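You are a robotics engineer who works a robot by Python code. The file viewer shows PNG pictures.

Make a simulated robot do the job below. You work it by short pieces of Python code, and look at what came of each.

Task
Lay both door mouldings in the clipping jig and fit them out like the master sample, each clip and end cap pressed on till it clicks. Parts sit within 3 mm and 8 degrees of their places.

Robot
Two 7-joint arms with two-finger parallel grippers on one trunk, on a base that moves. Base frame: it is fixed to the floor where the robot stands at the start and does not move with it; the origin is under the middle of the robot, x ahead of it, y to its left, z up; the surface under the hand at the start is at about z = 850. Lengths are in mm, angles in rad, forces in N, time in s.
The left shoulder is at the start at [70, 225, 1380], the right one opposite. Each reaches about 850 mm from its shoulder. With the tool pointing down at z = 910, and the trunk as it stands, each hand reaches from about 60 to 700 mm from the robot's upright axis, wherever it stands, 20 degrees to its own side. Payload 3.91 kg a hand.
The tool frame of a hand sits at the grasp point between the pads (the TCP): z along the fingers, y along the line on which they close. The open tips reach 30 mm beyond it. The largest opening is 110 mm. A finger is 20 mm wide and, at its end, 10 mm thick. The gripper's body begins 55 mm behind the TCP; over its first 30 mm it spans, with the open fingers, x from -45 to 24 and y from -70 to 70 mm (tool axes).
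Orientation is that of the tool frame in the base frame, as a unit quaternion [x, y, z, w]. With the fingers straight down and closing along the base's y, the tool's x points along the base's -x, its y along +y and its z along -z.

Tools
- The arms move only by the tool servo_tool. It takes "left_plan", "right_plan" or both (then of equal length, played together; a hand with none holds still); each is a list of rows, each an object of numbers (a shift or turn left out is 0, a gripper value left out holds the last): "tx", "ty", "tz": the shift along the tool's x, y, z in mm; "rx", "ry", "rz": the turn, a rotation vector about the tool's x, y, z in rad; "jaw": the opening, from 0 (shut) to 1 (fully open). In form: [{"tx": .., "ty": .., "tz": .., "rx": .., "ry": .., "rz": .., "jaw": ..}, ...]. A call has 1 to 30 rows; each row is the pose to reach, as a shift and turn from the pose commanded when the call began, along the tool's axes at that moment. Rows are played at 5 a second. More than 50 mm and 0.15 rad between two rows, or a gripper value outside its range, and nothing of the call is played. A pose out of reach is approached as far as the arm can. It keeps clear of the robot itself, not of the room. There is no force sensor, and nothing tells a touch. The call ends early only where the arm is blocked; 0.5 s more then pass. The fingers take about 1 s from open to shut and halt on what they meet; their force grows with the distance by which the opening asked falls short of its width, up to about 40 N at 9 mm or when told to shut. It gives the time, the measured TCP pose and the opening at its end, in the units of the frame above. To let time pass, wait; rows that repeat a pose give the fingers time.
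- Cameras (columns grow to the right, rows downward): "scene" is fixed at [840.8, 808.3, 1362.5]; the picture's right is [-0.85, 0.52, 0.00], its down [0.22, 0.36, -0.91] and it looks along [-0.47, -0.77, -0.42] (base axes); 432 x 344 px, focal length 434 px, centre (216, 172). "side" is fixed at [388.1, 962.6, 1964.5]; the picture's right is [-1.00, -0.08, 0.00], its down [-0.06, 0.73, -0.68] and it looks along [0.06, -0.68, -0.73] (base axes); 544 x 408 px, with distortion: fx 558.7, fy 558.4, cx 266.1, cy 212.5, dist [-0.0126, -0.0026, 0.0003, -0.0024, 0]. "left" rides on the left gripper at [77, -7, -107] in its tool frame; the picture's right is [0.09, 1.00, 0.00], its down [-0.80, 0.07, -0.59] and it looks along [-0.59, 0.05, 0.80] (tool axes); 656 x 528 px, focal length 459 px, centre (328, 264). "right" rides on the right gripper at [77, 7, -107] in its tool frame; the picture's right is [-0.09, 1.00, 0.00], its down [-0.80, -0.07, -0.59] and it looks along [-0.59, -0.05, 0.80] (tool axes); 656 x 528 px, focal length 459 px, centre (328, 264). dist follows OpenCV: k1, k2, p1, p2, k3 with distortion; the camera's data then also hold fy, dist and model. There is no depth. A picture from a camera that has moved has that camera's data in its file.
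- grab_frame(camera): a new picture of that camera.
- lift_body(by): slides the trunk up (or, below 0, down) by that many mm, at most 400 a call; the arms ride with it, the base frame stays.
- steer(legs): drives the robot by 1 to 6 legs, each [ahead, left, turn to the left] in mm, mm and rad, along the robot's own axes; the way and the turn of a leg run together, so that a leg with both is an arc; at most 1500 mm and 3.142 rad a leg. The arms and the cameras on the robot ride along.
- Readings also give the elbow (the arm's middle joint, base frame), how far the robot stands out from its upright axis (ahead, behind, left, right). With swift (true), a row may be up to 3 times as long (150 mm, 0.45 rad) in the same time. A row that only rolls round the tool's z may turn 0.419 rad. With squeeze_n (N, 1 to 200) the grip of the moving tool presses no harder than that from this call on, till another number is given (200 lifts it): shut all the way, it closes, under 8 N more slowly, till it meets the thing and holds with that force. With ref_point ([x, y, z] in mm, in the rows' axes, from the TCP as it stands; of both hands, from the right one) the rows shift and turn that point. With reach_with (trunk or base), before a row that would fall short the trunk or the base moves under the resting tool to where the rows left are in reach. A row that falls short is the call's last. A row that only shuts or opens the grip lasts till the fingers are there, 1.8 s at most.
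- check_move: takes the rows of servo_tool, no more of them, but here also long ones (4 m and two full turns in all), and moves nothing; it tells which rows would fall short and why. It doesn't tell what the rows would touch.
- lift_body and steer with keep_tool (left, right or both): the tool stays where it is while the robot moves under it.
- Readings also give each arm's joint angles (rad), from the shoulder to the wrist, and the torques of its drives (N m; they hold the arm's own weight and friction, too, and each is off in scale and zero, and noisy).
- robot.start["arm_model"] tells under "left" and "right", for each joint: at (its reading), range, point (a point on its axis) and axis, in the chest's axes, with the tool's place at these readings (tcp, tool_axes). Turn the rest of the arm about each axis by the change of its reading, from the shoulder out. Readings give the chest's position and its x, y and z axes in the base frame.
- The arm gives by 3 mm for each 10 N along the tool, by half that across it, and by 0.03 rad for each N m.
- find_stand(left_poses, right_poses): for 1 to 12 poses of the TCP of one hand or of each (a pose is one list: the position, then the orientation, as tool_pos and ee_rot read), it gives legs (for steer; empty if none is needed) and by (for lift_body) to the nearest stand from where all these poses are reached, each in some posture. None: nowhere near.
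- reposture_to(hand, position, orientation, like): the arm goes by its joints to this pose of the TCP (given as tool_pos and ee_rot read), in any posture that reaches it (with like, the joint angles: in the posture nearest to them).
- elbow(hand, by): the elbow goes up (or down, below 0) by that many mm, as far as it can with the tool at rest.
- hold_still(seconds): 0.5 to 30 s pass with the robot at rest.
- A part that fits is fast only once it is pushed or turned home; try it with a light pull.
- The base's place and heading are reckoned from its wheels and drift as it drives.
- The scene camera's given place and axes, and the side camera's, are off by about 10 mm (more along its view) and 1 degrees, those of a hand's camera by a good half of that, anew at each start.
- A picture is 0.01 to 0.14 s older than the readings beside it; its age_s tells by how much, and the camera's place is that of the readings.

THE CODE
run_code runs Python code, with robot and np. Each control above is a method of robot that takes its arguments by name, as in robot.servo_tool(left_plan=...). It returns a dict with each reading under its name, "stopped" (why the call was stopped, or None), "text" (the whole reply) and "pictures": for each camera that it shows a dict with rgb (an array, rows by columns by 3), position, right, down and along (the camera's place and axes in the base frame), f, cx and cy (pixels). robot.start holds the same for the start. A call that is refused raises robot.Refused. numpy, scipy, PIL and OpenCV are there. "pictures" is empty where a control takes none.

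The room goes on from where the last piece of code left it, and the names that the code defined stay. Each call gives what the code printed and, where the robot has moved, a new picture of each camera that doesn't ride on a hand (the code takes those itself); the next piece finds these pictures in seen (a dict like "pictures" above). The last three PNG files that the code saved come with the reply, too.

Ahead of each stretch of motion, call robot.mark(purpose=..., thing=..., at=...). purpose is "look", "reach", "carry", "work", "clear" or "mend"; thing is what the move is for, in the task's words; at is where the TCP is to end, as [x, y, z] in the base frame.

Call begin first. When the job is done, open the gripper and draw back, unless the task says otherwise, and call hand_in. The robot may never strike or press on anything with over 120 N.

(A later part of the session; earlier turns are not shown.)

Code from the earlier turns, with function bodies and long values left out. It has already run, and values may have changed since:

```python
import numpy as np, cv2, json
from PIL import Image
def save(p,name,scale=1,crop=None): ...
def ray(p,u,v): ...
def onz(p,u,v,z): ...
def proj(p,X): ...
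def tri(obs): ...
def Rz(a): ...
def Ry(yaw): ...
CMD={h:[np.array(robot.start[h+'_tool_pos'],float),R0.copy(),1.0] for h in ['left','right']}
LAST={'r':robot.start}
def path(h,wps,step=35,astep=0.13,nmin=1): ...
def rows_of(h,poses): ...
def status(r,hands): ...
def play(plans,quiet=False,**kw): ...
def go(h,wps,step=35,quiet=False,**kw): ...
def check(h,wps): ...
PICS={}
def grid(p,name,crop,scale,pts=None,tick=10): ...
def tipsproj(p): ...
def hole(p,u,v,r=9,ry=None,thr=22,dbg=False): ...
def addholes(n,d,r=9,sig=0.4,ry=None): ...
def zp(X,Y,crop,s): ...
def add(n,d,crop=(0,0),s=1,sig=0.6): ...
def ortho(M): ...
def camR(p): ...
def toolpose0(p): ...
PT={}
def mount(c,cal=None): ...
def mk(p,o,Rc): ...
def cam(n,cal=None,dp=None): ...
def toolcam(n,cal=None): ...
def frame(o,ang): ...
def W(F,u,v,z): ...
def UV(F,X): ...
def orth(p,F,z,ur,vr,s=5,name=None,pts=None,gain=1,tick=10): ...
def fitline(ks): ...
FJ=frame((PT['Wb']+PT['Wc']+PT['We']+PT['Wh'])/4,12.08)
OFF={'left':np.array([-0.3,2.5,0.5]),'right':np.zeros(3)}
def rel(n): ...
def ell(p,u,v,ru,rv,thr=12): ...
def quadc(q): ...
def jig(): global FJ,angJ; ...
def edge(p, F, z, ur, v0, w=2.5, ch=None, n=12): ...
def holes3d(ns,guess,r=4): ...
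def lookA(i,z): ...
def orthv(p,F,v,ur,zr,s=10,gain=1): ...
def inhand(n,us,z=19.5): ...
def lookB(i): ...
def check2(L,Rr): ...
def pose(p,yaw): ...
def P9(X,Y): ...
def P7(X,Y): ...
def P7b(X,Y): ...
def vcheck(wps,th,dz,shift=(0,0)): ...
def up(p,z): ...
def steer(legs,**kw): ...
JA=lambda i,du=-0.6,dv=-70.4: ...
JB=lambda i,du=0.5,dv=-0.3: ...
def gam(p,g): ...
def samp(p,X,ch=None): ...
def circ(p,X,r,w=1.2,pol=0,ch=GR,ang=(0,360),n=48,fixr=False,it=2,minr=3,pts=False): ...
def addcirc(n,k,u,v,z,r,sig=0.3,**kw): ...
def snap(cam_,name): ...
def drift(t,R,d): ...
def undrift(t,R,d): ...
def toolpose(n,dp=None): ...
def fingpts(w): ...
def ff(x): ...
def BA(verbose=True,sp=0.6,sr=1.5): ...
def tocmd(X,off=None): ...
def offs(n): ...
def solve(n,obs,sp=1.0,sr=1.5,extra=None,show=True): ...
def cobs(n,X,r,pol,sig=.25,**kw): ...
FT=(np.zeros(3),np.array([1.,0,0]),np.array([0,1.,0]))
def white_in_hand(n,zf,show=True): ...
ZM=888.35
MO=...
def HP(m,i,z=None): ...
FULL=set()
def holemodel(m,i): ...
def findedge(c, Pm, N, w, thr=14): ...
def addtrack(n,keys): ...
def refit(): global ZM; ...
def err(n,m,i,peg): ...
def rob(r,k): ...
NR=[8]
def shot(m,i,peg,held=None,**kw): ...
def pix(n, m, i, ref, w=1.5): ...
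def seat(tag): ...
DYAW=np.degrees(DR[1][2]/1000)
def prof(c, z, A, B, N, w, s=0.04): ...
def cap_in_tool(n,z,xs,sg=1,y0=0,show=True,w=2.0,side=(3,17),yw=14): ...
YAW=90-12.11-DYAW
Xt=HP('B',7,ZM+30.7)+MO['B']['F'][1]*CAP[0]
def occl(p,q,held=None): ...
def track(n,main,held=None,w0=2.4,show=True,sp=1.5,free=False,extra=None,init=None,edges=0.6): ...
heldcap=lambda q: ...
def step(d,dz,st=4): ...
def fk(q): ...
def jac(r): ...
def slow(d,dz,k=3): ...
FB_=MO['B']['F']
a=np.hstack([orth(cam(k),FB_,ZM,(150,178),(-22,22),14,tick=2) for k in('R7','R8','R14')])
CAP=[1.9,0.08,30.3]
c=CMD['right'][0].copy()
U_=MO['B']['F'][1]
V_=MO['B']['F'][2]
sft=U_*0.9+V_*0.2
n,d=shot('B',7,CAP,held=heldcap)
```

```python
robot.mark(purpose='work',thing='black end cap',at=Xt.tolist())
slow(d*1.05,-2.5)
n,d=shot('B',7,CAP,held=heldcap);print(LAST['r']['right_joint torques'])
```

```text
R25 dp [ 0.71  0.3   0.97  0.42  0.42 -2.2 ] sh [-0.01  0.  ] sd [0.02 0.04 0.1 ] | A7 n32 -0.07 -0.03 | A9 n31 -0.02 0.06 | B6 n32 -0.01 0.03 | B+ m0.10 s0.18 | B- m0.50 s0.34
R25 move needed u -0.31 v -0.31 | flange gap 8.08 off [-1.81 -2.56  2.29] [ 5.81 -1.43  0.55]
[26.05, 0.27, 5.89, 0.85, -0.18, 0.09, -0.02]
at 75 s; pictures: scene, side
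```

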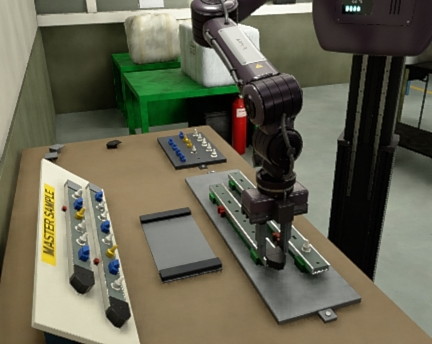

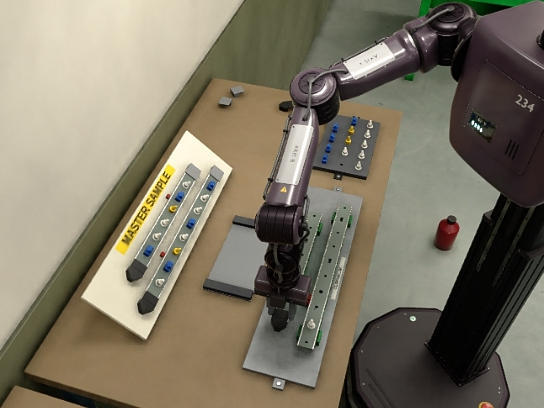

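```python
c=CMD['right'][0]+V_*-0.25
go('right',[(c+[0,0,-1],None,None),(c+[0,0,-8.3],None,None,2.5)],quiet=True)
n,d=shot('B',7,CAP,held=heldcap);print(LAST['r']['right_joint torques']);cap_in_tool(n,27.6,-10.9,side=(-9.5,-3),w=0.9)
```

```text
R26 dp [ 0.15  1.94 -0.74  1.69 -1.17 -0.49] sh [ 0.01 -0.02] sd [0.05 0.05 0.11] | A7 n32 0.35 -0.07 | A9 n32 -0.09 -0.06 | B6 n32 -0.06 0.04 | B+ m0.07 s0.08 | B- m0.72 s0.29
R26 move needed u -1.19 v -0.25 | flange gap 0.47 off [-1.38 -1.52  2.96] [-1.8   0.25  0.52]
[23.56, -0.68, 5.11, 0.6, 0.24, 0.06, -0.04]
R26 z 27.6 {'width': 35.85, 'y': 0.08, 'seam': -10.84, 'yaw': 0.6, 'sides': [-8.31, -0.64]}
at 76 s; pictures: scene, side
```

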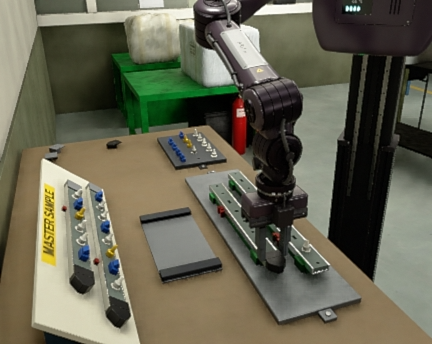

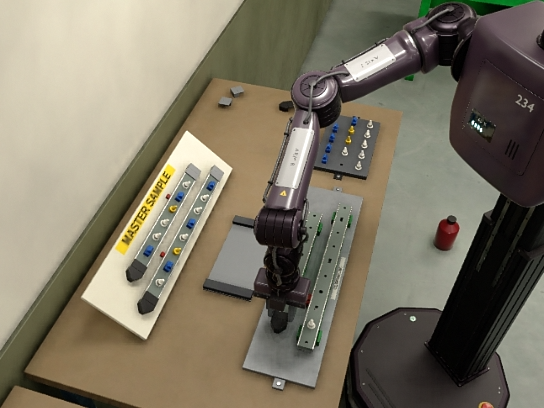

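```python
track(n,'B',heldcap,free=True);err(n,'B',7,CAP)
cs=CMD['right'][0].copy()
go('right',[(cs+[0,0,-7],None,None,2.4)],quiet=True)
n,d=shot('B',7,CAP,held=heldcap);print(LAST['r']['right_joint torques']);cap_in_tool(n,27.6,-10.9,side=(-9.5,-3),w=0.9)
seat('22')
Image.fromarray(np.hstack([grid(gam(PICS[k],.8),None,(235,0,435,310),3) for k in('R26',n)])).save('b.png')
```

```text
R26 dp [ 0.03  1.85  0.1   0.13 -0.16  0.48] sh [ 0.38 -0.62] sd [0.05 0.04 0.07] | A7 n32 -0.01 -0.01 | A9 n32 0.02 0.01 | B6 n32 -0.00 0.02 | B+ m-0.00 s0.07 | B- m0.55 s0.26
R26 move needed u -1.02 v -0.14 | flange gap 1.32 off [-1.5  -1.61  3.81] [-3.36  1.27  1.49]
R27 dp [-0.54  1.35 -0.22  0.64 -0.45 -1.74] sh [-0.01 -0.  ] sd [0.04 0.04 0.11] | A7 n32 -0.05 -0.04 | A9 n32 -0.00 0.03 | B6 n32 0.03 -0.04 | B+ m0.12 s0.16 | B- m0.48 s0.23
R27 move needed u -0.75 v -0.14 | flange gap 0.19 off [-1.66 -1.95  9.69] [-1.   -2.31 -0.35]
[16.39, -0.33, 2.7, -0.11, 1.12, -0.21, -0.07]
R27 z 27.6 {'width': 35.85, 'y': 0.09, 'seam': -10.85, 'yaw': 1.13, 'sides': [-12.36, 0.48]}
A {0: [-1.0, 0.0, 0.5], 9: [-0.6, 0.8, -0.0]}
B {0: [-0.9, -0.3, -0.2], 1: [-0.1, -0.0, 0.2]}
at 77 s; pictures: scene, side, b.png
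```

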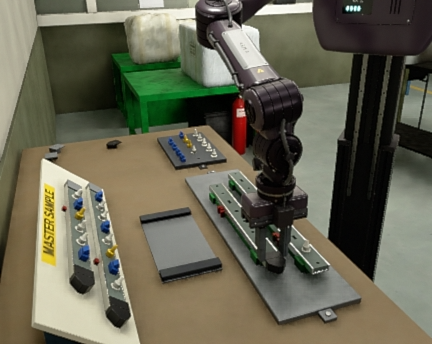

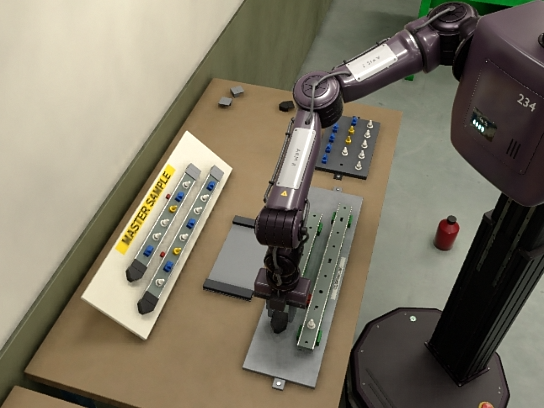

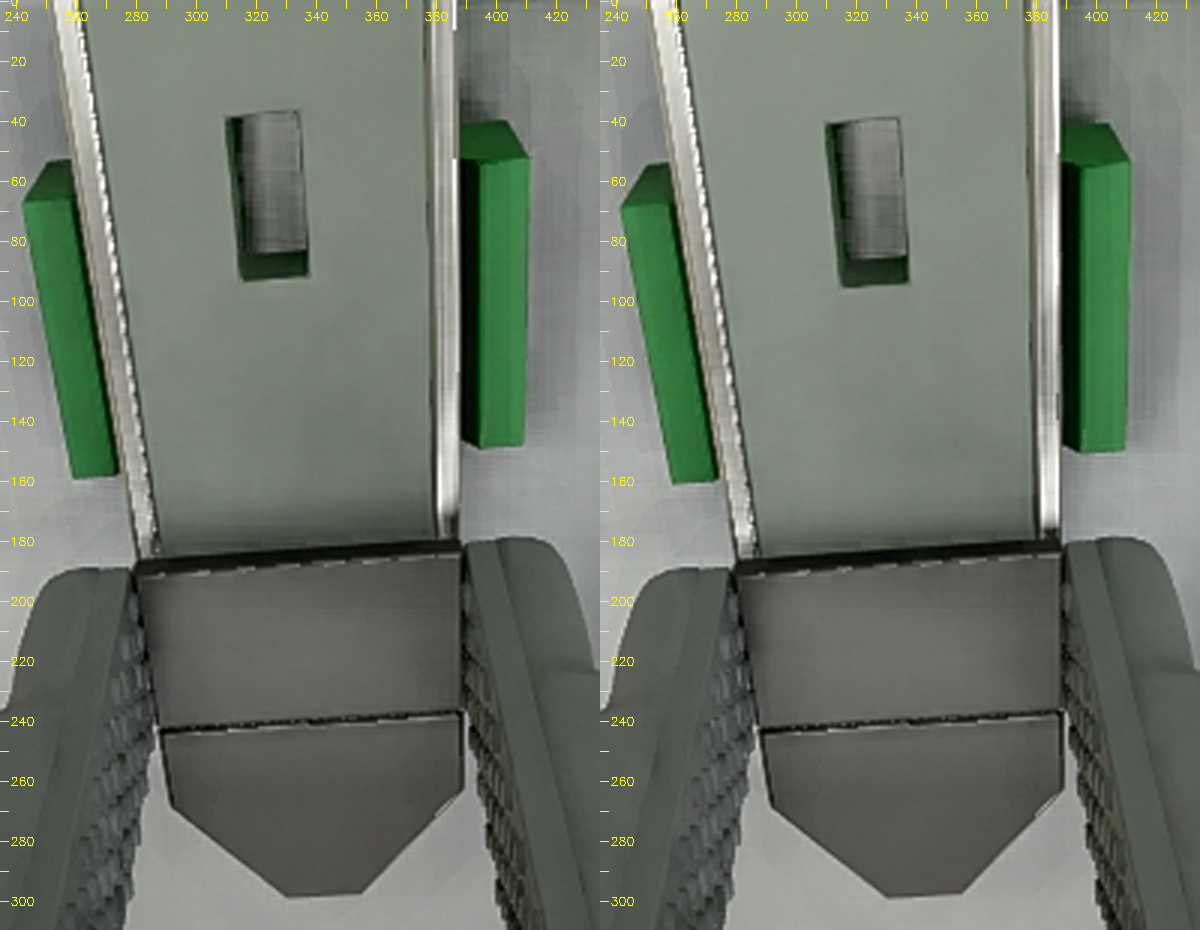

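```python
def pull(cs,ref,keys,dz=3.2):
    go('right',[(cs+[0,0,dz],None,None,5.5)],quiet=True)
    NR[0]+=1;n='R%d'%NR[0];snap('right',n)
    print('pull: rise by readings %.1f'%(toolpose0(PICS[n])[0][2]-toolpose0(PICS[ref])[0][2]),'torque1',LAST['r']['right_joint torques'][0],'w',PICS[n]['w'])
    for m,i in keys:
        a,b=pix(ref,m,i,ref),pix(n,m,i,ref,2.6);print('  ',m,i,None if a is None or b is None else b-a)
    return n
ref=n
n=pull(cs,ref,[('B',6),('A',7),('A',9)],dz=3.5);cap_in_tool(n,27.6,-10.9,side=(-9.5,-3),w=0.9)
Image.fromarray(np.hstack([grid(gam(PICS[k],.8),None,(235,0,435,310),3) for k in(ref,n)])).save('b.png')
```

```text
pull: rise by readings 1.2 torque1 28.38 w 34.6
   B 6 [-0.    0.01]
   A 7 [-0.6   0.52]
   A 9 [-1.52  0.65]
R28 z 27.6 {'width': 35.86, 'y': 0.09, 'seam': -10.84, 'yaw': 0.9, 'sides': [-14.85, 0.25]}
at 78 s; pictures: scene, side, b.png
```

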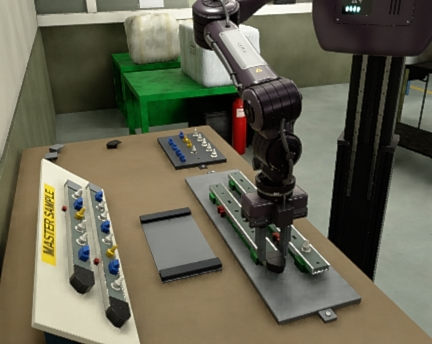

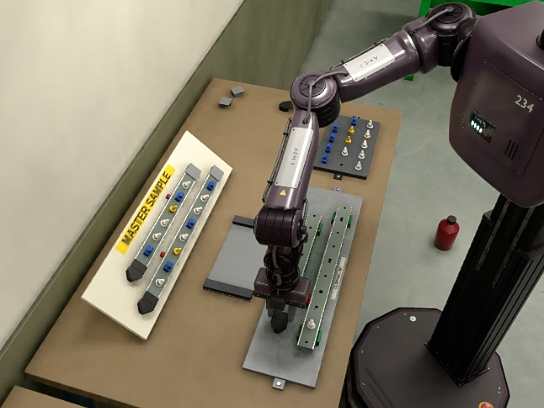

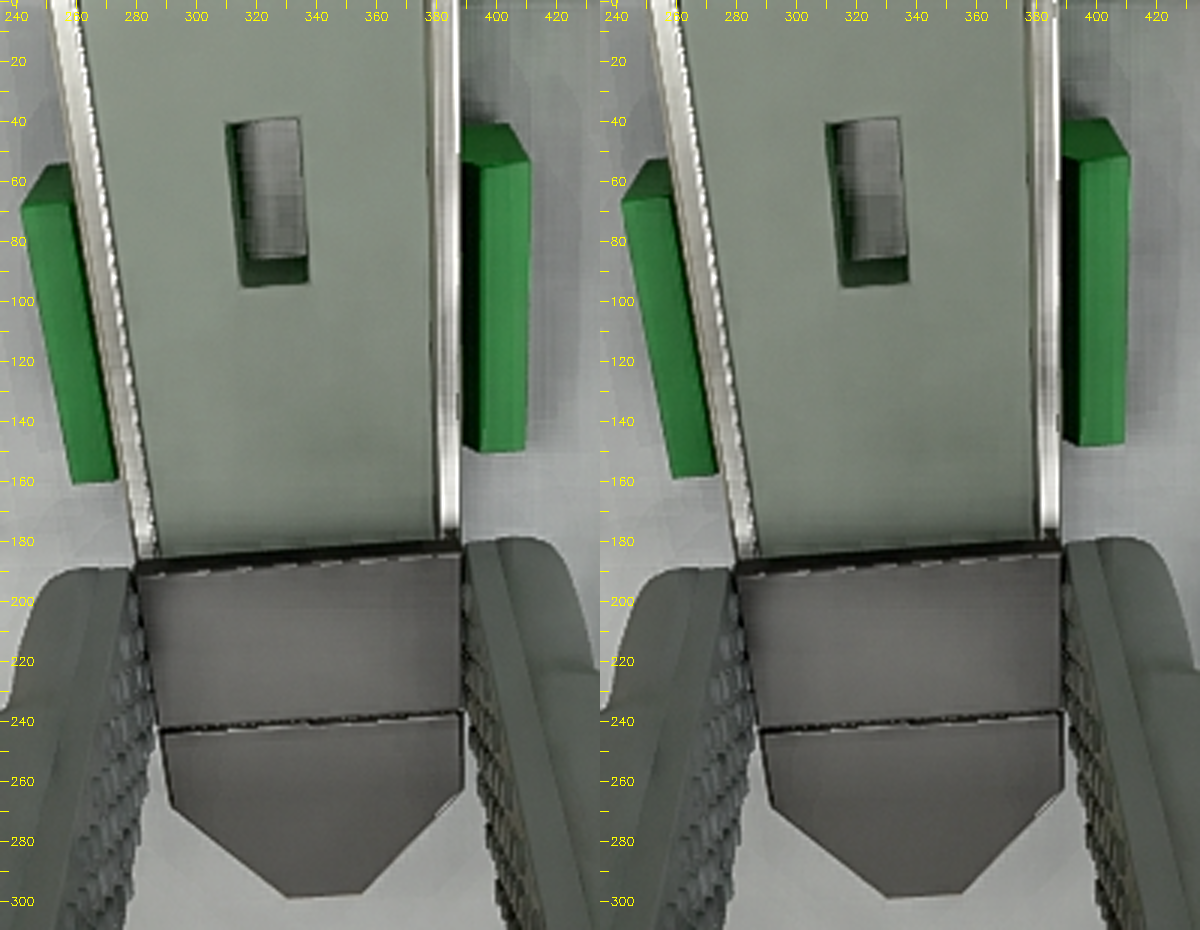

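```python
FULL.add(('B',7))
c=cam('R1');zK=867.5
KP={k:onz(c,*P7(*q),zK) for k,q in dict(b=(51,829),a=(376,714),d=(445,901),c=(135,1003)).items()}
smK=(KP['c']+KP['d'])/2;e=KP['d']-KP['c']+KP['a']-KP['b'];dK=np.array([e[1],-e[0],0]);dK/=np.linalg.norm(dK);hK=np.degrees(np.arctan2(dK[1],dK[0]));print(smK,hK)
robot.mark(purpose='clear',thing='black end cap',at=(cs+[0,0,40]).tolist())
go('right',[(cs+[0,0,-1.5],None,None,3),(cs+[0,0,-1.5],None,0.43),(cs+[0,0,14],None,None,16),(cs+[0,-6,42],None,None,30)],quiet=True)
n,d=shot('B',7,CAP,free=True);seat('23')
grid(PICS[n],'b.png',(0,0,656,400),2)
X=smK-10.5*dK;X[2]=zK+27.5
robot.mark(purpose='reach',thing='black end cap',at=X.tolist())
OFF['right']=np.array([-3.5,-3.3,2.0]);X[2]=zK+30+7;g=tocmd(X);c=CMD['right'][0].copy()
check('right',[(c*.5+g*.5+[0,0,40],45),(g,hK),(g-[0,0,10],hK)])
```

```text
[ 433.63 -532.59  867.5 ] 14.633027609158766
R29 dp [-0.32  0.16  0.4  -0.06  0.01 -2.08] sh [-0.3   0.27] sd [0.05 0.08 0.19] | A7 n32 -0.00 0.04 | A9 n20 0.06 0.07 | B6 n30 -0.00 -0.02 | B+ m0.05 s0.13 | B- m-0.00 s0.29
R29 move needed u 8.02 v -1.18 | flange gap 41.20 off [-2.37 -4.83  1.7 ] [ 2.13  2.76 -0.06]
A {0: [-0.8, -0.2, 0.5], 5: [-1.0, 0.2, -0.7], 9: [-0.3, 0.6, -0.0]}
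B {0: [0.1, -0.2, 0.3], 1: [-0.4, -0.2, 0.1]}
every row is in reach
at 79 s; pictures: scene, side, b.png
```

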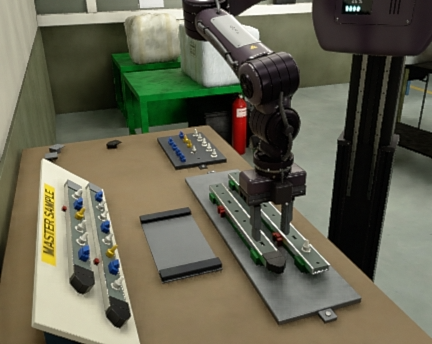

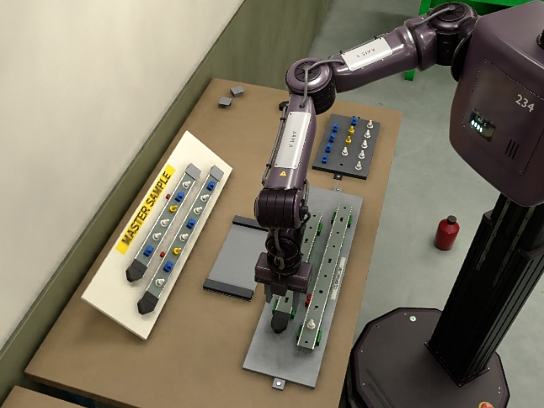

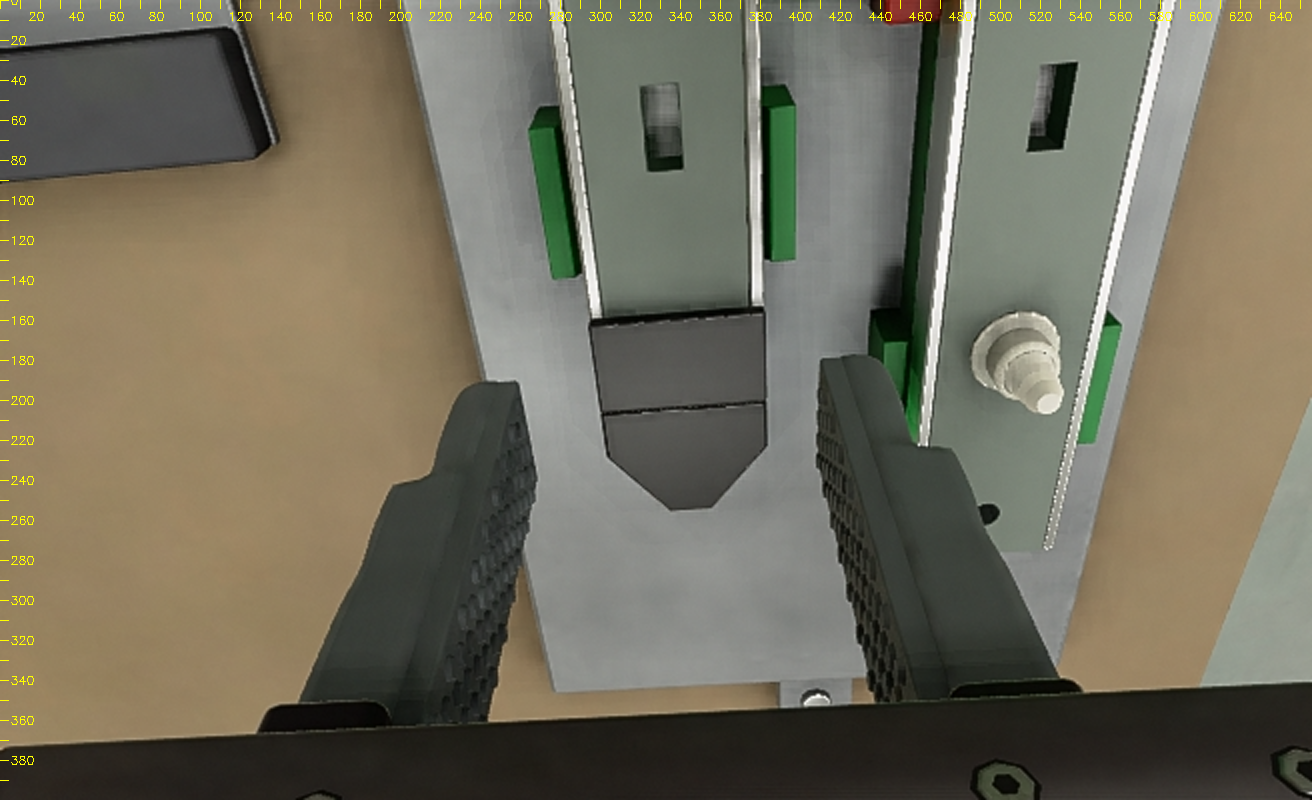

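```python
orth(gam(cam(n),.7),MO['B']['F'],ZM+3,(140,205),(-24,24),14,'c.png',tick=2)
go('right',[(c*.93+g*.07+[0,0,12],YAW-3,None,30),(c*.1+g*.9+[0,0,42],hK+4,0.47,45),(g+[0,0,16],hK-DYAW,None,32),(g,None,None,8)],quiet=True)
NR[0]+=1;n='R%d'%NR[0];p=snap('right',n);print(n,offs(n),LAST['r']['stopped'],LAST['r']['right_joint angles'])
t,R=toolpose(n);q=R.T@(smK-t);print(q)
orth(gam(toolcam(n),.6),FT,q[2],(-42,17),(-24,24),14,'a.png',tick=2)
o=cap_in_tool(n,q[2],q[0],y0=q[1],w=3)
```

```text
R30 (array([-2.97, -7.02,  2.68]), array([-1.11,  5.71,  0.98])) None [0.895, 1.527, -2.339, 0.827, -0.171, 0.712, 1.799]
[-11.13   3.71  37.61]
R30 z 37.61330022413785 {'width': 35.66, 'y': 2.99, 'seam': -9.69, 'yaw': -5.71, 'sides': [-2.26, -7.48]}
at 84 s; pictures: scene, side, c.png, a.png
```

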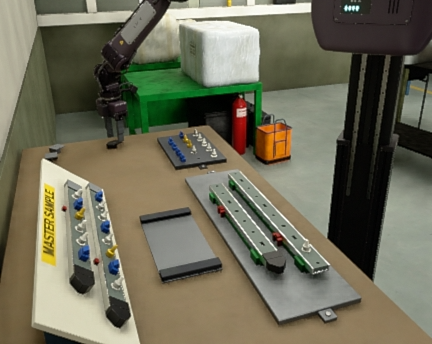

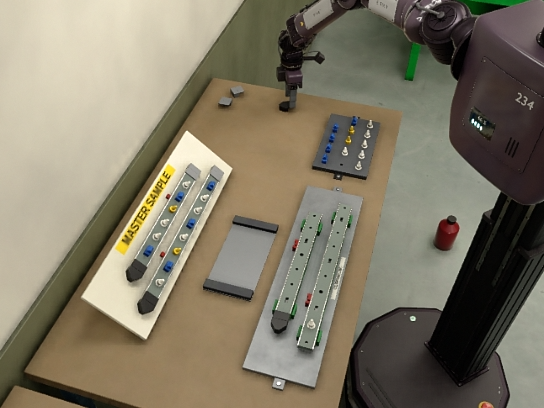

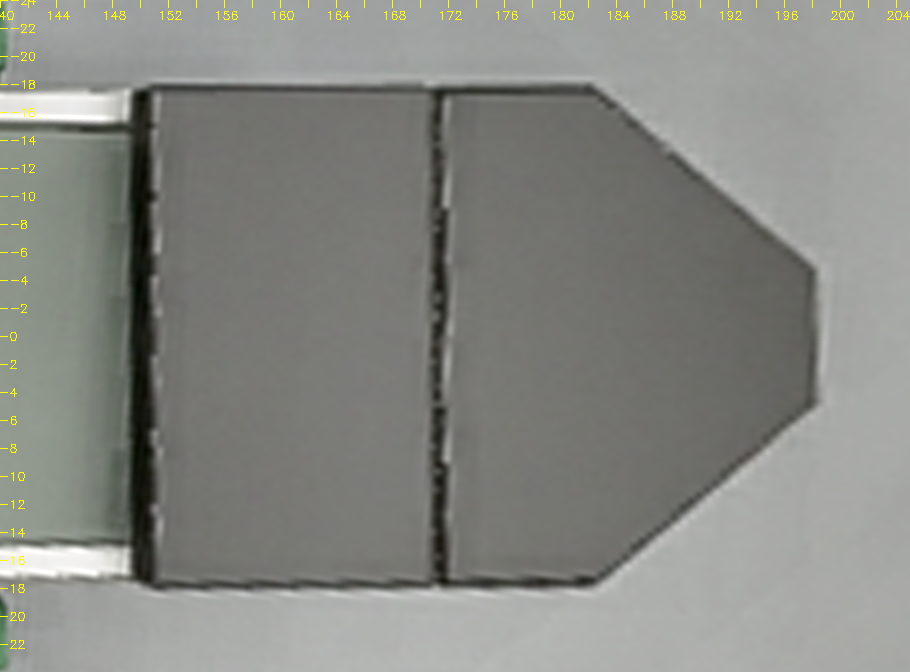

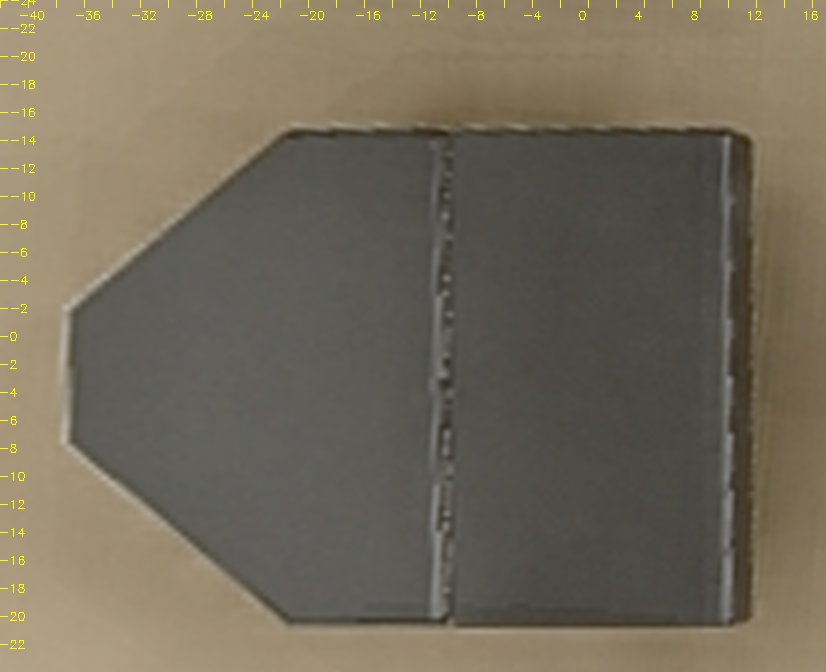

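```python
dd=R@np.array([0.2,2.9,0]);dd[2]=0
g=CMD['right'][0]+dd+[0,0,-10.3]
go('right',[(g+[0,0,5.5],None,0.43),(g,None,None,2.8),(g,None,0.0)],quiet=True)
NR[0]+=1;n='R%d'%NR[0];p=snap('right',n);print(n,offs(n),p['w'])
orth(gam(toolcam(n),.6),FT,27.4,(-42,17),(-24,24),14,'a.png',tick=2)
cap_in_tool(n,27.4,-10.5,side=(-9.5,-3),w=0.9)
```

```text
R31 (array([-2.87, -4.26,  1.61]), array([-2.98,  4.45,  1.22])) 34.9
R31 z 27.4 {'width': 35.57, 'y': -0.03, 'seam': -10.86, 'yaw': -43.59, 'sides': [-13.0, -9.55]}
at 87 s; pictures: scene, side, a.png
```

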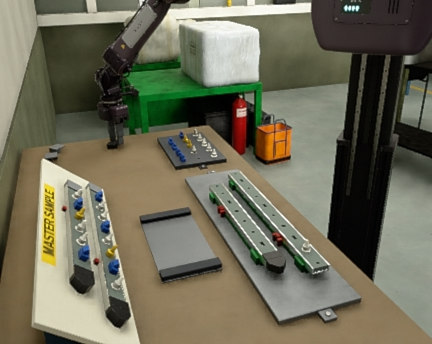

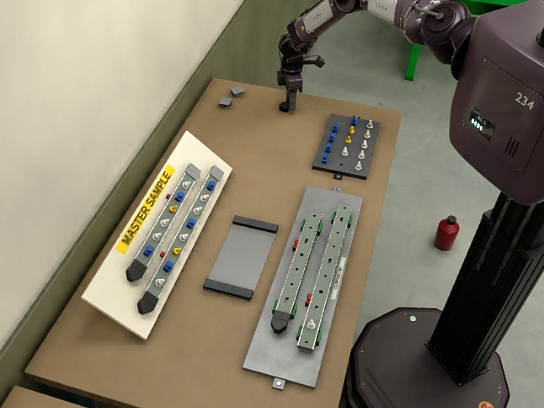

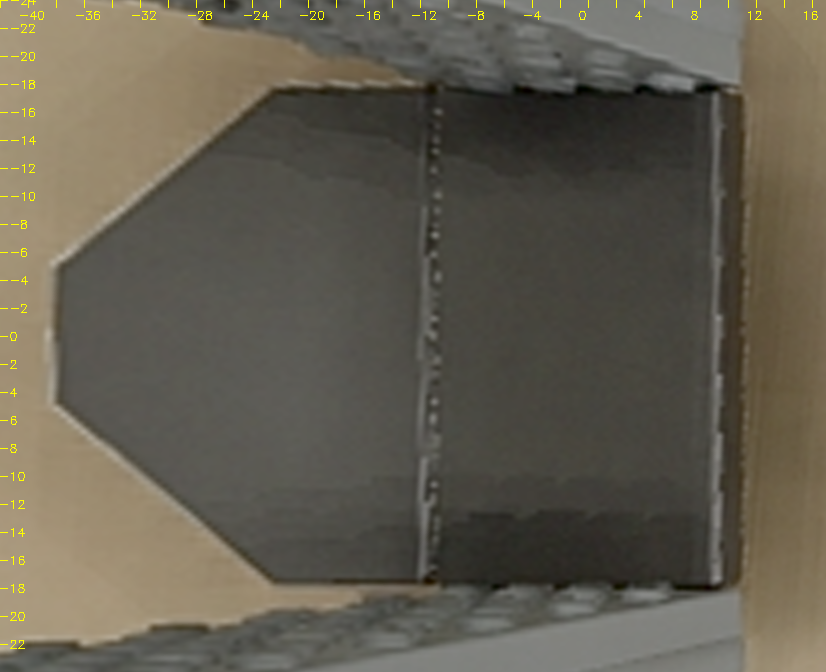

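```python
ob={'t':[],'f':[]}
for k in('R14','R19','R29'):
    FULL.discard(('B',7)) if k!='R29' else FULL.add(('B',7))
    Fb=MO['B']['F'];track(k,'A',heldcap if k=='R19' else None,free=True,show=True);MO['B']['F']=Fb
    c=cam(k)
    for nm,z,r in(('t',23.3,2.25),('f',1.9,9)):
        o=circ(c,HP('A',8,ZM+z),r,pol=-1,ang=(0,360) if nm=='t' else(170,370));ob[nm].append((c,*proj(c,o['c'])));print(k,nm,UV(MO['A']['F'],o['c'])-[165,0,ZM],o['r'],o['n'])
LM={nm:UV(MO['A']['F'],tri(v)[0])-[165,0,ZM] for nm,v in ob.items()};print(LM)
def white_lm(m,i):
    def extra(c,w):
        out=[]
        for nm,r in(('t',2.25),('f',9.0)):
            X=W(MO[m]['F'],MO[m]['U'][i]+LM[nm][0],LM[nm][1],ZM+LM[nm][2])
            o=circ(c,X,r,w=min(max(w,.8),1.8 if nm=='t' else 2.4),pol=-1,pts=True,n=32)
            if o is None or abs(o['r']-r)>.3: continue
            E=np.c_[o['E'],np.full(len(o['E']),X[2])];N=E-o['c'];L=np.linalg.norm(N,axis=1);g=np.abs(L-o['r'])<.25;N=N/L[:,None]
            q=proj(c,E);g&=~((q[:,1]<2))
            if g.sum()>10: out.append((m+nm,(X+N*o['r'])[g],N[g],q[g],0.15))
        return out
    return extra
CAP=[-11.1+13.5,0.05,30.4]
Xt=HP('A',9,ZM+30.4)+MO['A']['F'][1]*CAP[0]
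robot.mark(purpose='carry',thing='black end cap',at=Xt.tolist())
OFF['right']=np.array([-2.4,-2.9,1.8]);g=tocmd(Xt+[0,0,18]);c=CMD['right'][0].copy()
go('right',[(c+[0,0,5],None,None),(c+[0,4,32],None,None,14),(c*.93+g*.07+[0,0,62],hK+4,None,30),(c*.04+g*.96+[0,0,36],YAW,None,45),(g+[0,0,22],YAW,None,22),(g+[0,0,5],None,None,9),(g,None,None,2.5)],quiet=True)
n,d=shot('A',9,CAP,held=heldcap,extra=white_lm('A',8));cap_in_tool(n,27.6,-10.9,side=(-9.5,-3),w=0.9);print(LAST['r']['stopped'],LAST['r']['right_joint angles'])
grid(PICS[n],'a.png',(0,0,656,400),2,proj(cam(n),np.array([HP('A',i) for i in range(6,10)]+[HP('B',i) for i in range(5,8)])))
```

```text
R14 dp [ 0.37  1.1  -0.33 -0.23  0.14 -1.21] sh [ 0.27 -0.51] sd [0.1  0.1  0.27] | A7 n32 -0.00 -0.01 | A+ m0.08 s0.09 | A- m-0.09 s0.18 | B6 n32 -0.02 0.00 | B7 n32 -0.00 0.00
R14 t [-0.03  0.02 23.3 ] 2.221 43
R14 f [-0.14  0.02  1.9 ] 8.954 45
R19 dp [ 0.07  1.45 -0.51 -0.43 -0.31 -0.26] sh [ 0.17 -0.37] sd [0.07 0.07 0.13] | A7 n32 -0.02 0.01 | A9 n32 0.04 0.02 | A+ m0.33 s0.26 | A- m-0.01 s0.27 | B6 n32 0.06 0.04 | B7 n17 -0.09 -0.10
R19 t [-0.07  0.13 23.3 ] 2.218 46
R19 f [-0.22  0.15  1.9 ] 8.92 47
R29 dp [-0.3   0.18  0.4  -0.2   0.24 -1.88] sh [0.03 0.01] sd [0.11 0.1  0.18] | A7 n32 -0.00 0.02 | A9 n20 0.06 0.07 | A+ m0.30 s0.25 | A- m0.02 s0.27 | B6 n30 -0.01 -0.01
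R29 t [ 0.1   0.17 23.3 ] 2.218 44
R29 f [-0.12  0.13  1.9 ] 8.939 47
{'t': array([ 0.15,  0.04, 23.04]), 'f': array([-0.01,  0.03,  1.61])}
R32 dp [ 0.61  2.1   0.11 -0.52 -0.19 -0.25] sh [0. 0.] sd [0.06 0.06 0.22] | A9 n21 -0.00 0.01 | A+ m0.03 s0.24 | A- m-0.16 s0.04 | At n32 -0.03 0.01 | Af n28 0.02 -0.01
R32 move needed u -0.72 v 1.44 | flange gap 19.21 off [-3.54 -1.82  3.01] [-2.53  2.11  0.59]
R32 z 27.6 {'width': 35.9, 'y': 0.04, 'seam': -11.28, 'yaw': 1.14, 'sides': [-7.6, -2.59]}
None [1.311, 0.002, -1.799, 0.955, -1.234, -0.082, 1.745]
at 94 s; pictures: scene, side, a.png
```

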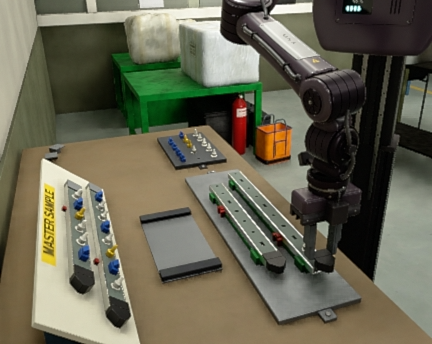

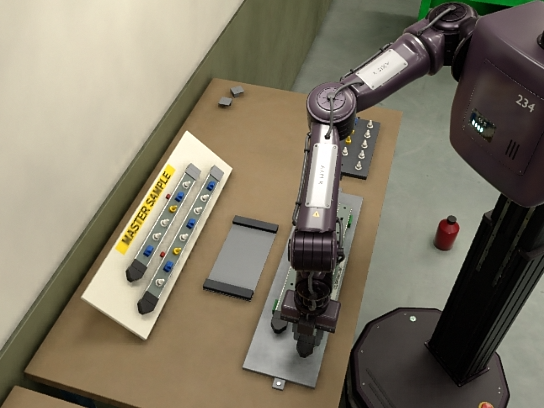

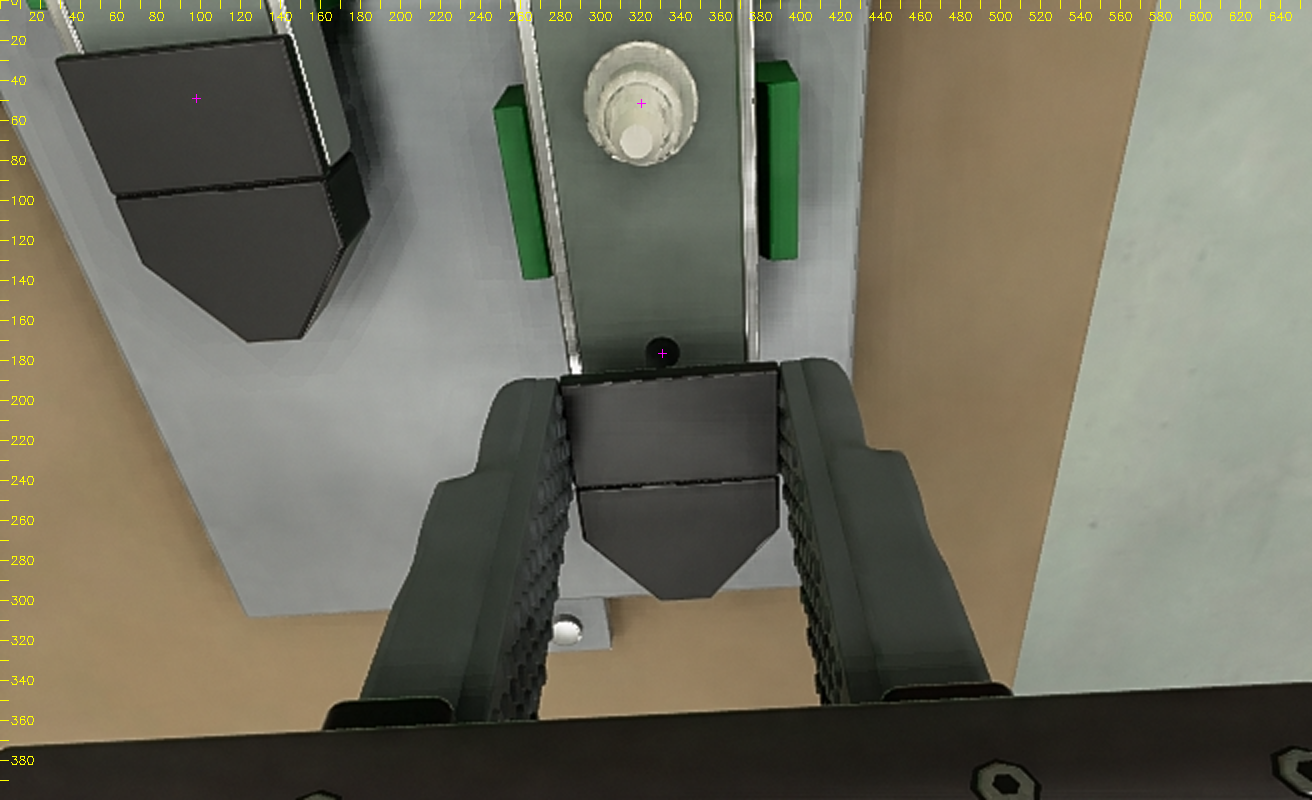

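```python
CAP=[2.3,0.05,30.3];d=err(n,'A',9,CAP)
slow(d,-4.8,4)
n,d=shot('A',9,CAP,held=heldcap,extra=white_lm('A',8))
```

```text
R32 move needed u -0.83 v 1.44 | flange gap 19.31 off [-3.54 -1.82  3.01] [-2.53  2.11  0.59]
R33 dp [-1.03  0.31 -0.22 -0.27 -0.05 -0.45] sh [0. 0.] sd [0.07 0.06 0.2 ] | A9 n13 0.01 0.03 | A+ m0.04 s0.19 | A- m-0.14 s0.14 | At n32 -0.02 -0.00 | Af n31 -0.00 -0.01
R33 move needed u -0.09 v -0.34 | flange gap 13.82 off [-3.22 -1.79  2.31] [-3.13  1.3   0.51]
at 95 s; pictures: scene, side
```

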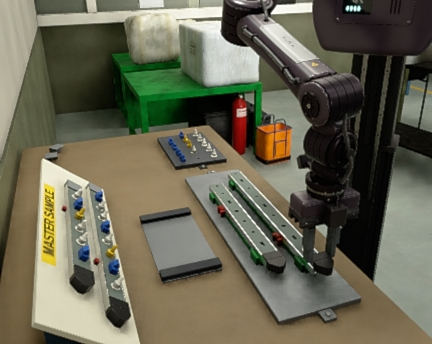

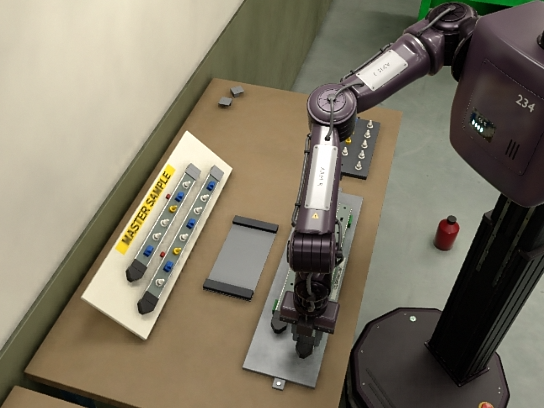

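```python
robot.mark(purpose='work',thing='black end cap',at=Xt.tolist())
slow(d+MO['A']['F'][1]*0.15,-5,4)
n,d=shot('A',9,CAP,held=heldcap,extra=white_lm('A',8));print(LAST['r']['right_joint torques'])
```

```text
R34 dp [ 0.44  1.34  0.64 -0.35  0.48 -1.85] sh [0. 0.] sd [0.12 0.13 0.51] | A+ m0.05 s0.18 | A- m-0.04 s0.13 | At n32 -0.02 -0.02 | Af n30 0.04 0.02
R34 move needed u -0.44 v -0.69 | flange gap 8.75 off [-2.48 -1.66  2.24] [-2.67  1.19 -1.15]
[26.48, -1.01, 5.6, 0.61, 0.02, -0.06, 0.02]
at 96 s; pictures: scene, side
```

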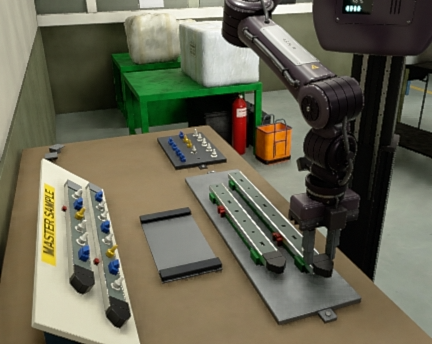

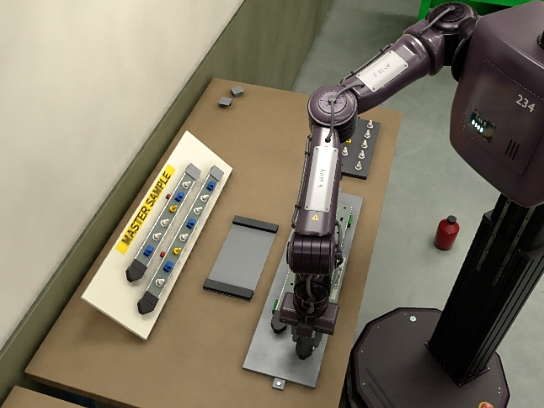

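```python
c=CMD['right'][0]+[d[0],d[1],0]
go('right',[(c+[0,0,-0.5],None,None),(c+[0,0,-8.6],None,None,2.1)],quiet=True)
n,d=shot('A',9,CAP,held=heldcap,extra=white_lm('A',8));print(LAST['r']['right_joint torques'])
```

```text
R35 dp [-0.32  0.95  0.22 -0.26  0.04 -1.54] sh [0. 0.] sd [0.12 0.13 0.52] | A+ m-0.08 s0.24 | A- m-0.15 s0.27 | At n30 -0.01 0.00 | Af n30 0.01 0.01
R35 move needed u -0.04 v -0.07 | flange gap 1.81 off [-2.41 -1.63  3.91] [-2.97  1.11 -0.66]
[24.82, -0.47, 4.82, 0.12, 0.19, 0.01, -0.05]
at 97 s; pictures: scene, side
```

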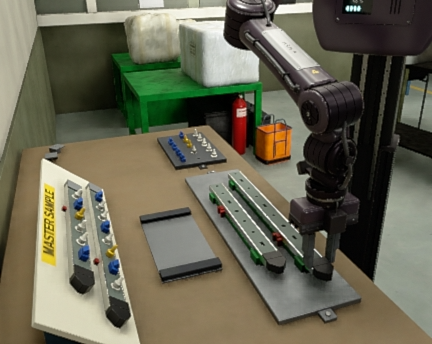

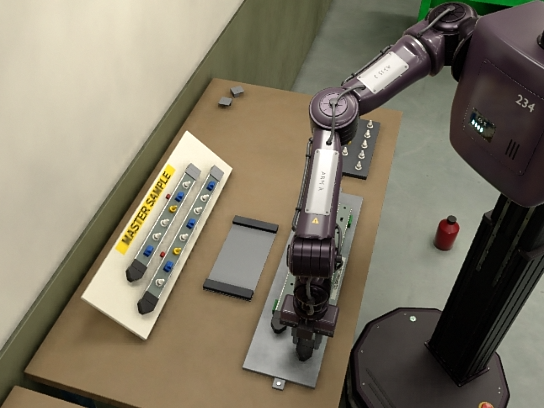

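```python
def pshift(n1,n2,box):
    g=lambda n:cv2.GaussianBlur(PICS[n]['rgb'].astype(np.float32).mean(2),(0,0),0.8)
    a=g(n1)[box[1]:box[3],box[0]:box[2]];b=g(n2)
    m=14;x0,y0=max(box[0]-m,0),max(box[1]-m,0);bb=b[y0:box[3]+m,x0:box[2]+m]
    r=cv2.matchTemplate(bb,a,cv2.TM_CCOEFF_NORMED);_,mx,_,loc=cv2.minMaxLoc(r)
    M=np.array([[1,0,loc[0]+x0],[0,1,loc[1]+y0]],np.float32)
    try: _,M=cv2.findTransformECC(a,b,M,cv2.MOTION_TRANSLATION,(3,50,1e-5),None,1)
    except cv2.error: pass
    return np.round([M[0,2]-box[0],M[1,2]-box[1]],2)
cs=CMD['right'][0].copy()
go('right',[(cs+[0,0,-7.7],None,None,2.6)],quiet=True)
n,d=shot('A',9,CAP,held=heldcap,extra=white_lm('A',8));print(LAST['r']['right_joint torques']);cap_in_tool(n,27.6,-11.3,side=(-9.5,-3),w=0.9);seat('24')
ref=n
n=pull(cs,ref,[],dz=3.2)
print('clip on same moulding',pshift(ref,n,(290,25,360,105)),'other cap',pshift(ref,n,(20,20,170,180)),'cap in hand',pshift(ref,n,(295,225,380,305)))
Image.fromarray(np.hstack([grid(gam(PICS[k],.8),None,(235,0,435,310),3) for k in(ref,n)])).save('b.png')
```

```text
R36 dp [ 0.14  0.6   0.27 -0.36  0.64 -1.66] sh [0. 0.] sd [0.07 0.14 0.5 ] | A+ m-0.00 s0.19 | A- m-0.13 s0.25 | At n32 -0.03 -0.03 | Af n30 0.02 0.02
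R36 move needed u 0.28 v -0.11 | flange gap 0.32 off [-2.49 -1.92 10.11] [-3.81 -0.39 -0.79]
[16.26, -1.14, 2.39, -0.08, 1.17, -0.05, -0.06]
R36 z 27.6 {'width': 35.9, 'y': 0.05, 'seam': -11.28, 'yaw': 0.82, 'sides': [-8.79, -0.52]}
A {0: [-0.4, -0.3, 0.8]}
B {5: [0.2, 0.2, 0.4]}
pull: rise by readings 2.8 torque1 27.89 w 34.9
clip on same moulding [-0.01 -0.06] other cap [ 0.2  -3.63] cap in hand [0.03 0.03]
at 99 s; pictures: scene, side, b.png
```

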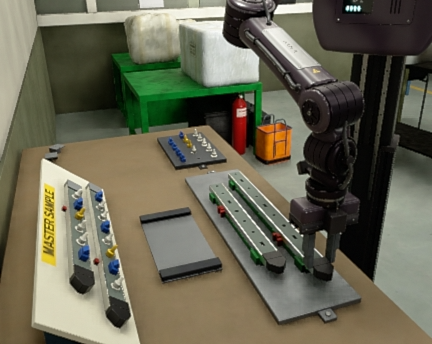

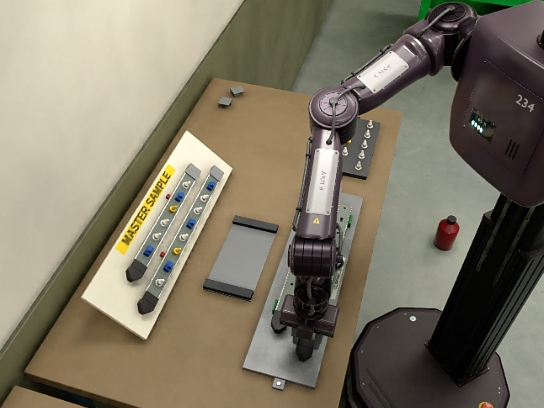

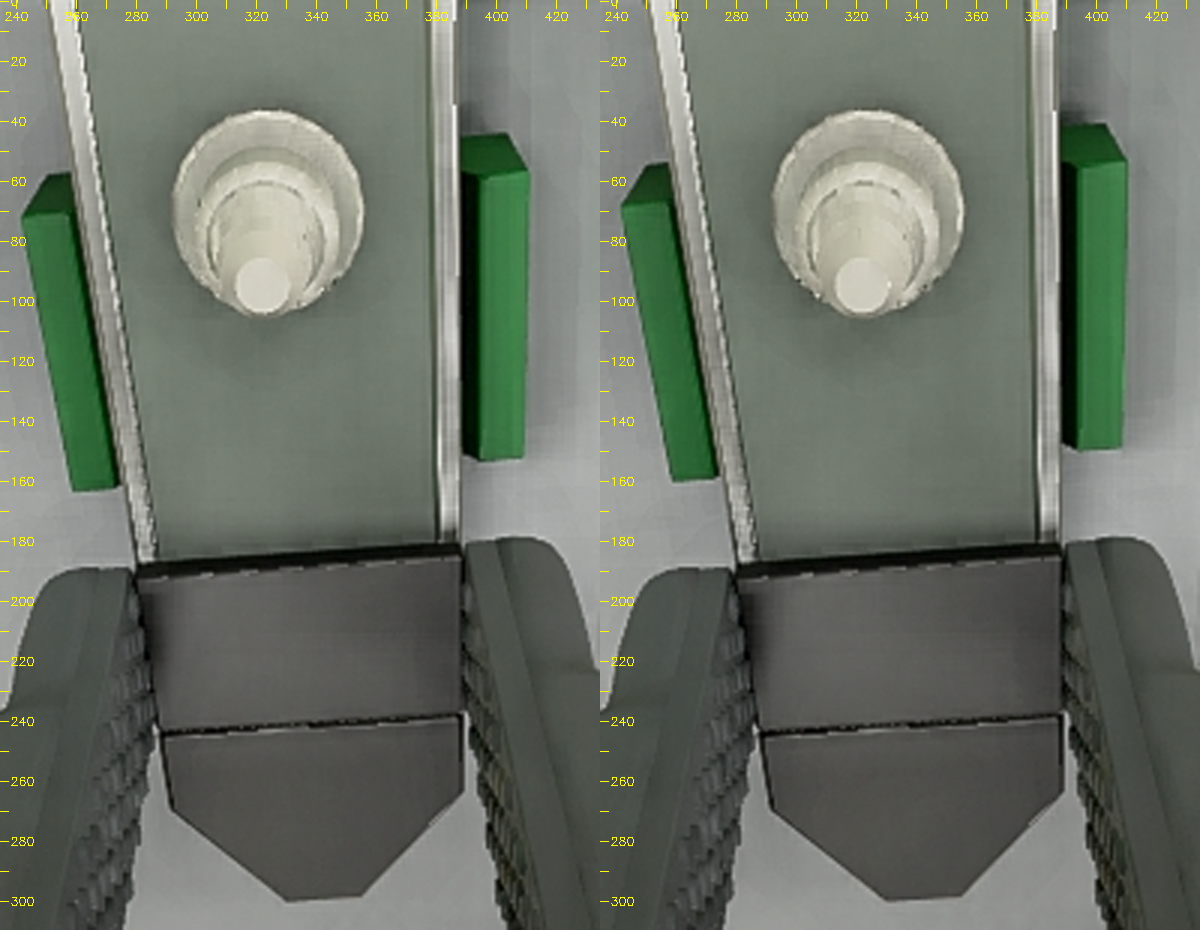

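```python
FULL.add(('A',9));CS_LAST=cs
for k in('T1','w0f','w0t','w2f','w2t','w1f','bt'): print(k,UV(FJ,PT[k]))
zT=PT['w0f'][2]-1.6;print(zT)
Fb=frame(W(FJ,-269.2,26,0),angJ)
rows=[]
for z in(zT,zT+9,zT+19):
    rows.append(np.hstack([orth(gam(cam(k),.8),Fb,z,(-20,24),(-13,17),10,tick=2) for k in('R3','R4','R5')]))
Image.fromarray(np.vstack(rows)).save('a.png')
Fb1=frame(W(FJ,-319.2,26,0),angJ)
rows=[]
for z in(zT,zT+9,zT+19):
    rows.append(np.hstack([orth(gam(cam(k),.8),Fb1,z,(-20,24),(-13,17),10,tick=2) for k in('R4','R5')]))
Image.fromarray(np.vstack(rows)).save('b.png')
```

```text
T1 [-239.57   55.7   863.2 ]
w0f [-269.81  -24.19  865.09]
w0t [-269.7   -24.12  886.57]
w2f [-270.    -74.33  865.1 ]
w2t [-269.93  -74.27  886.59]
w1f [-319.9   -23.94  865.09]
bt [-227.62  -24.55  856.02]
863.4904974605014
at 99 s; pictures: a.png, b.png
```

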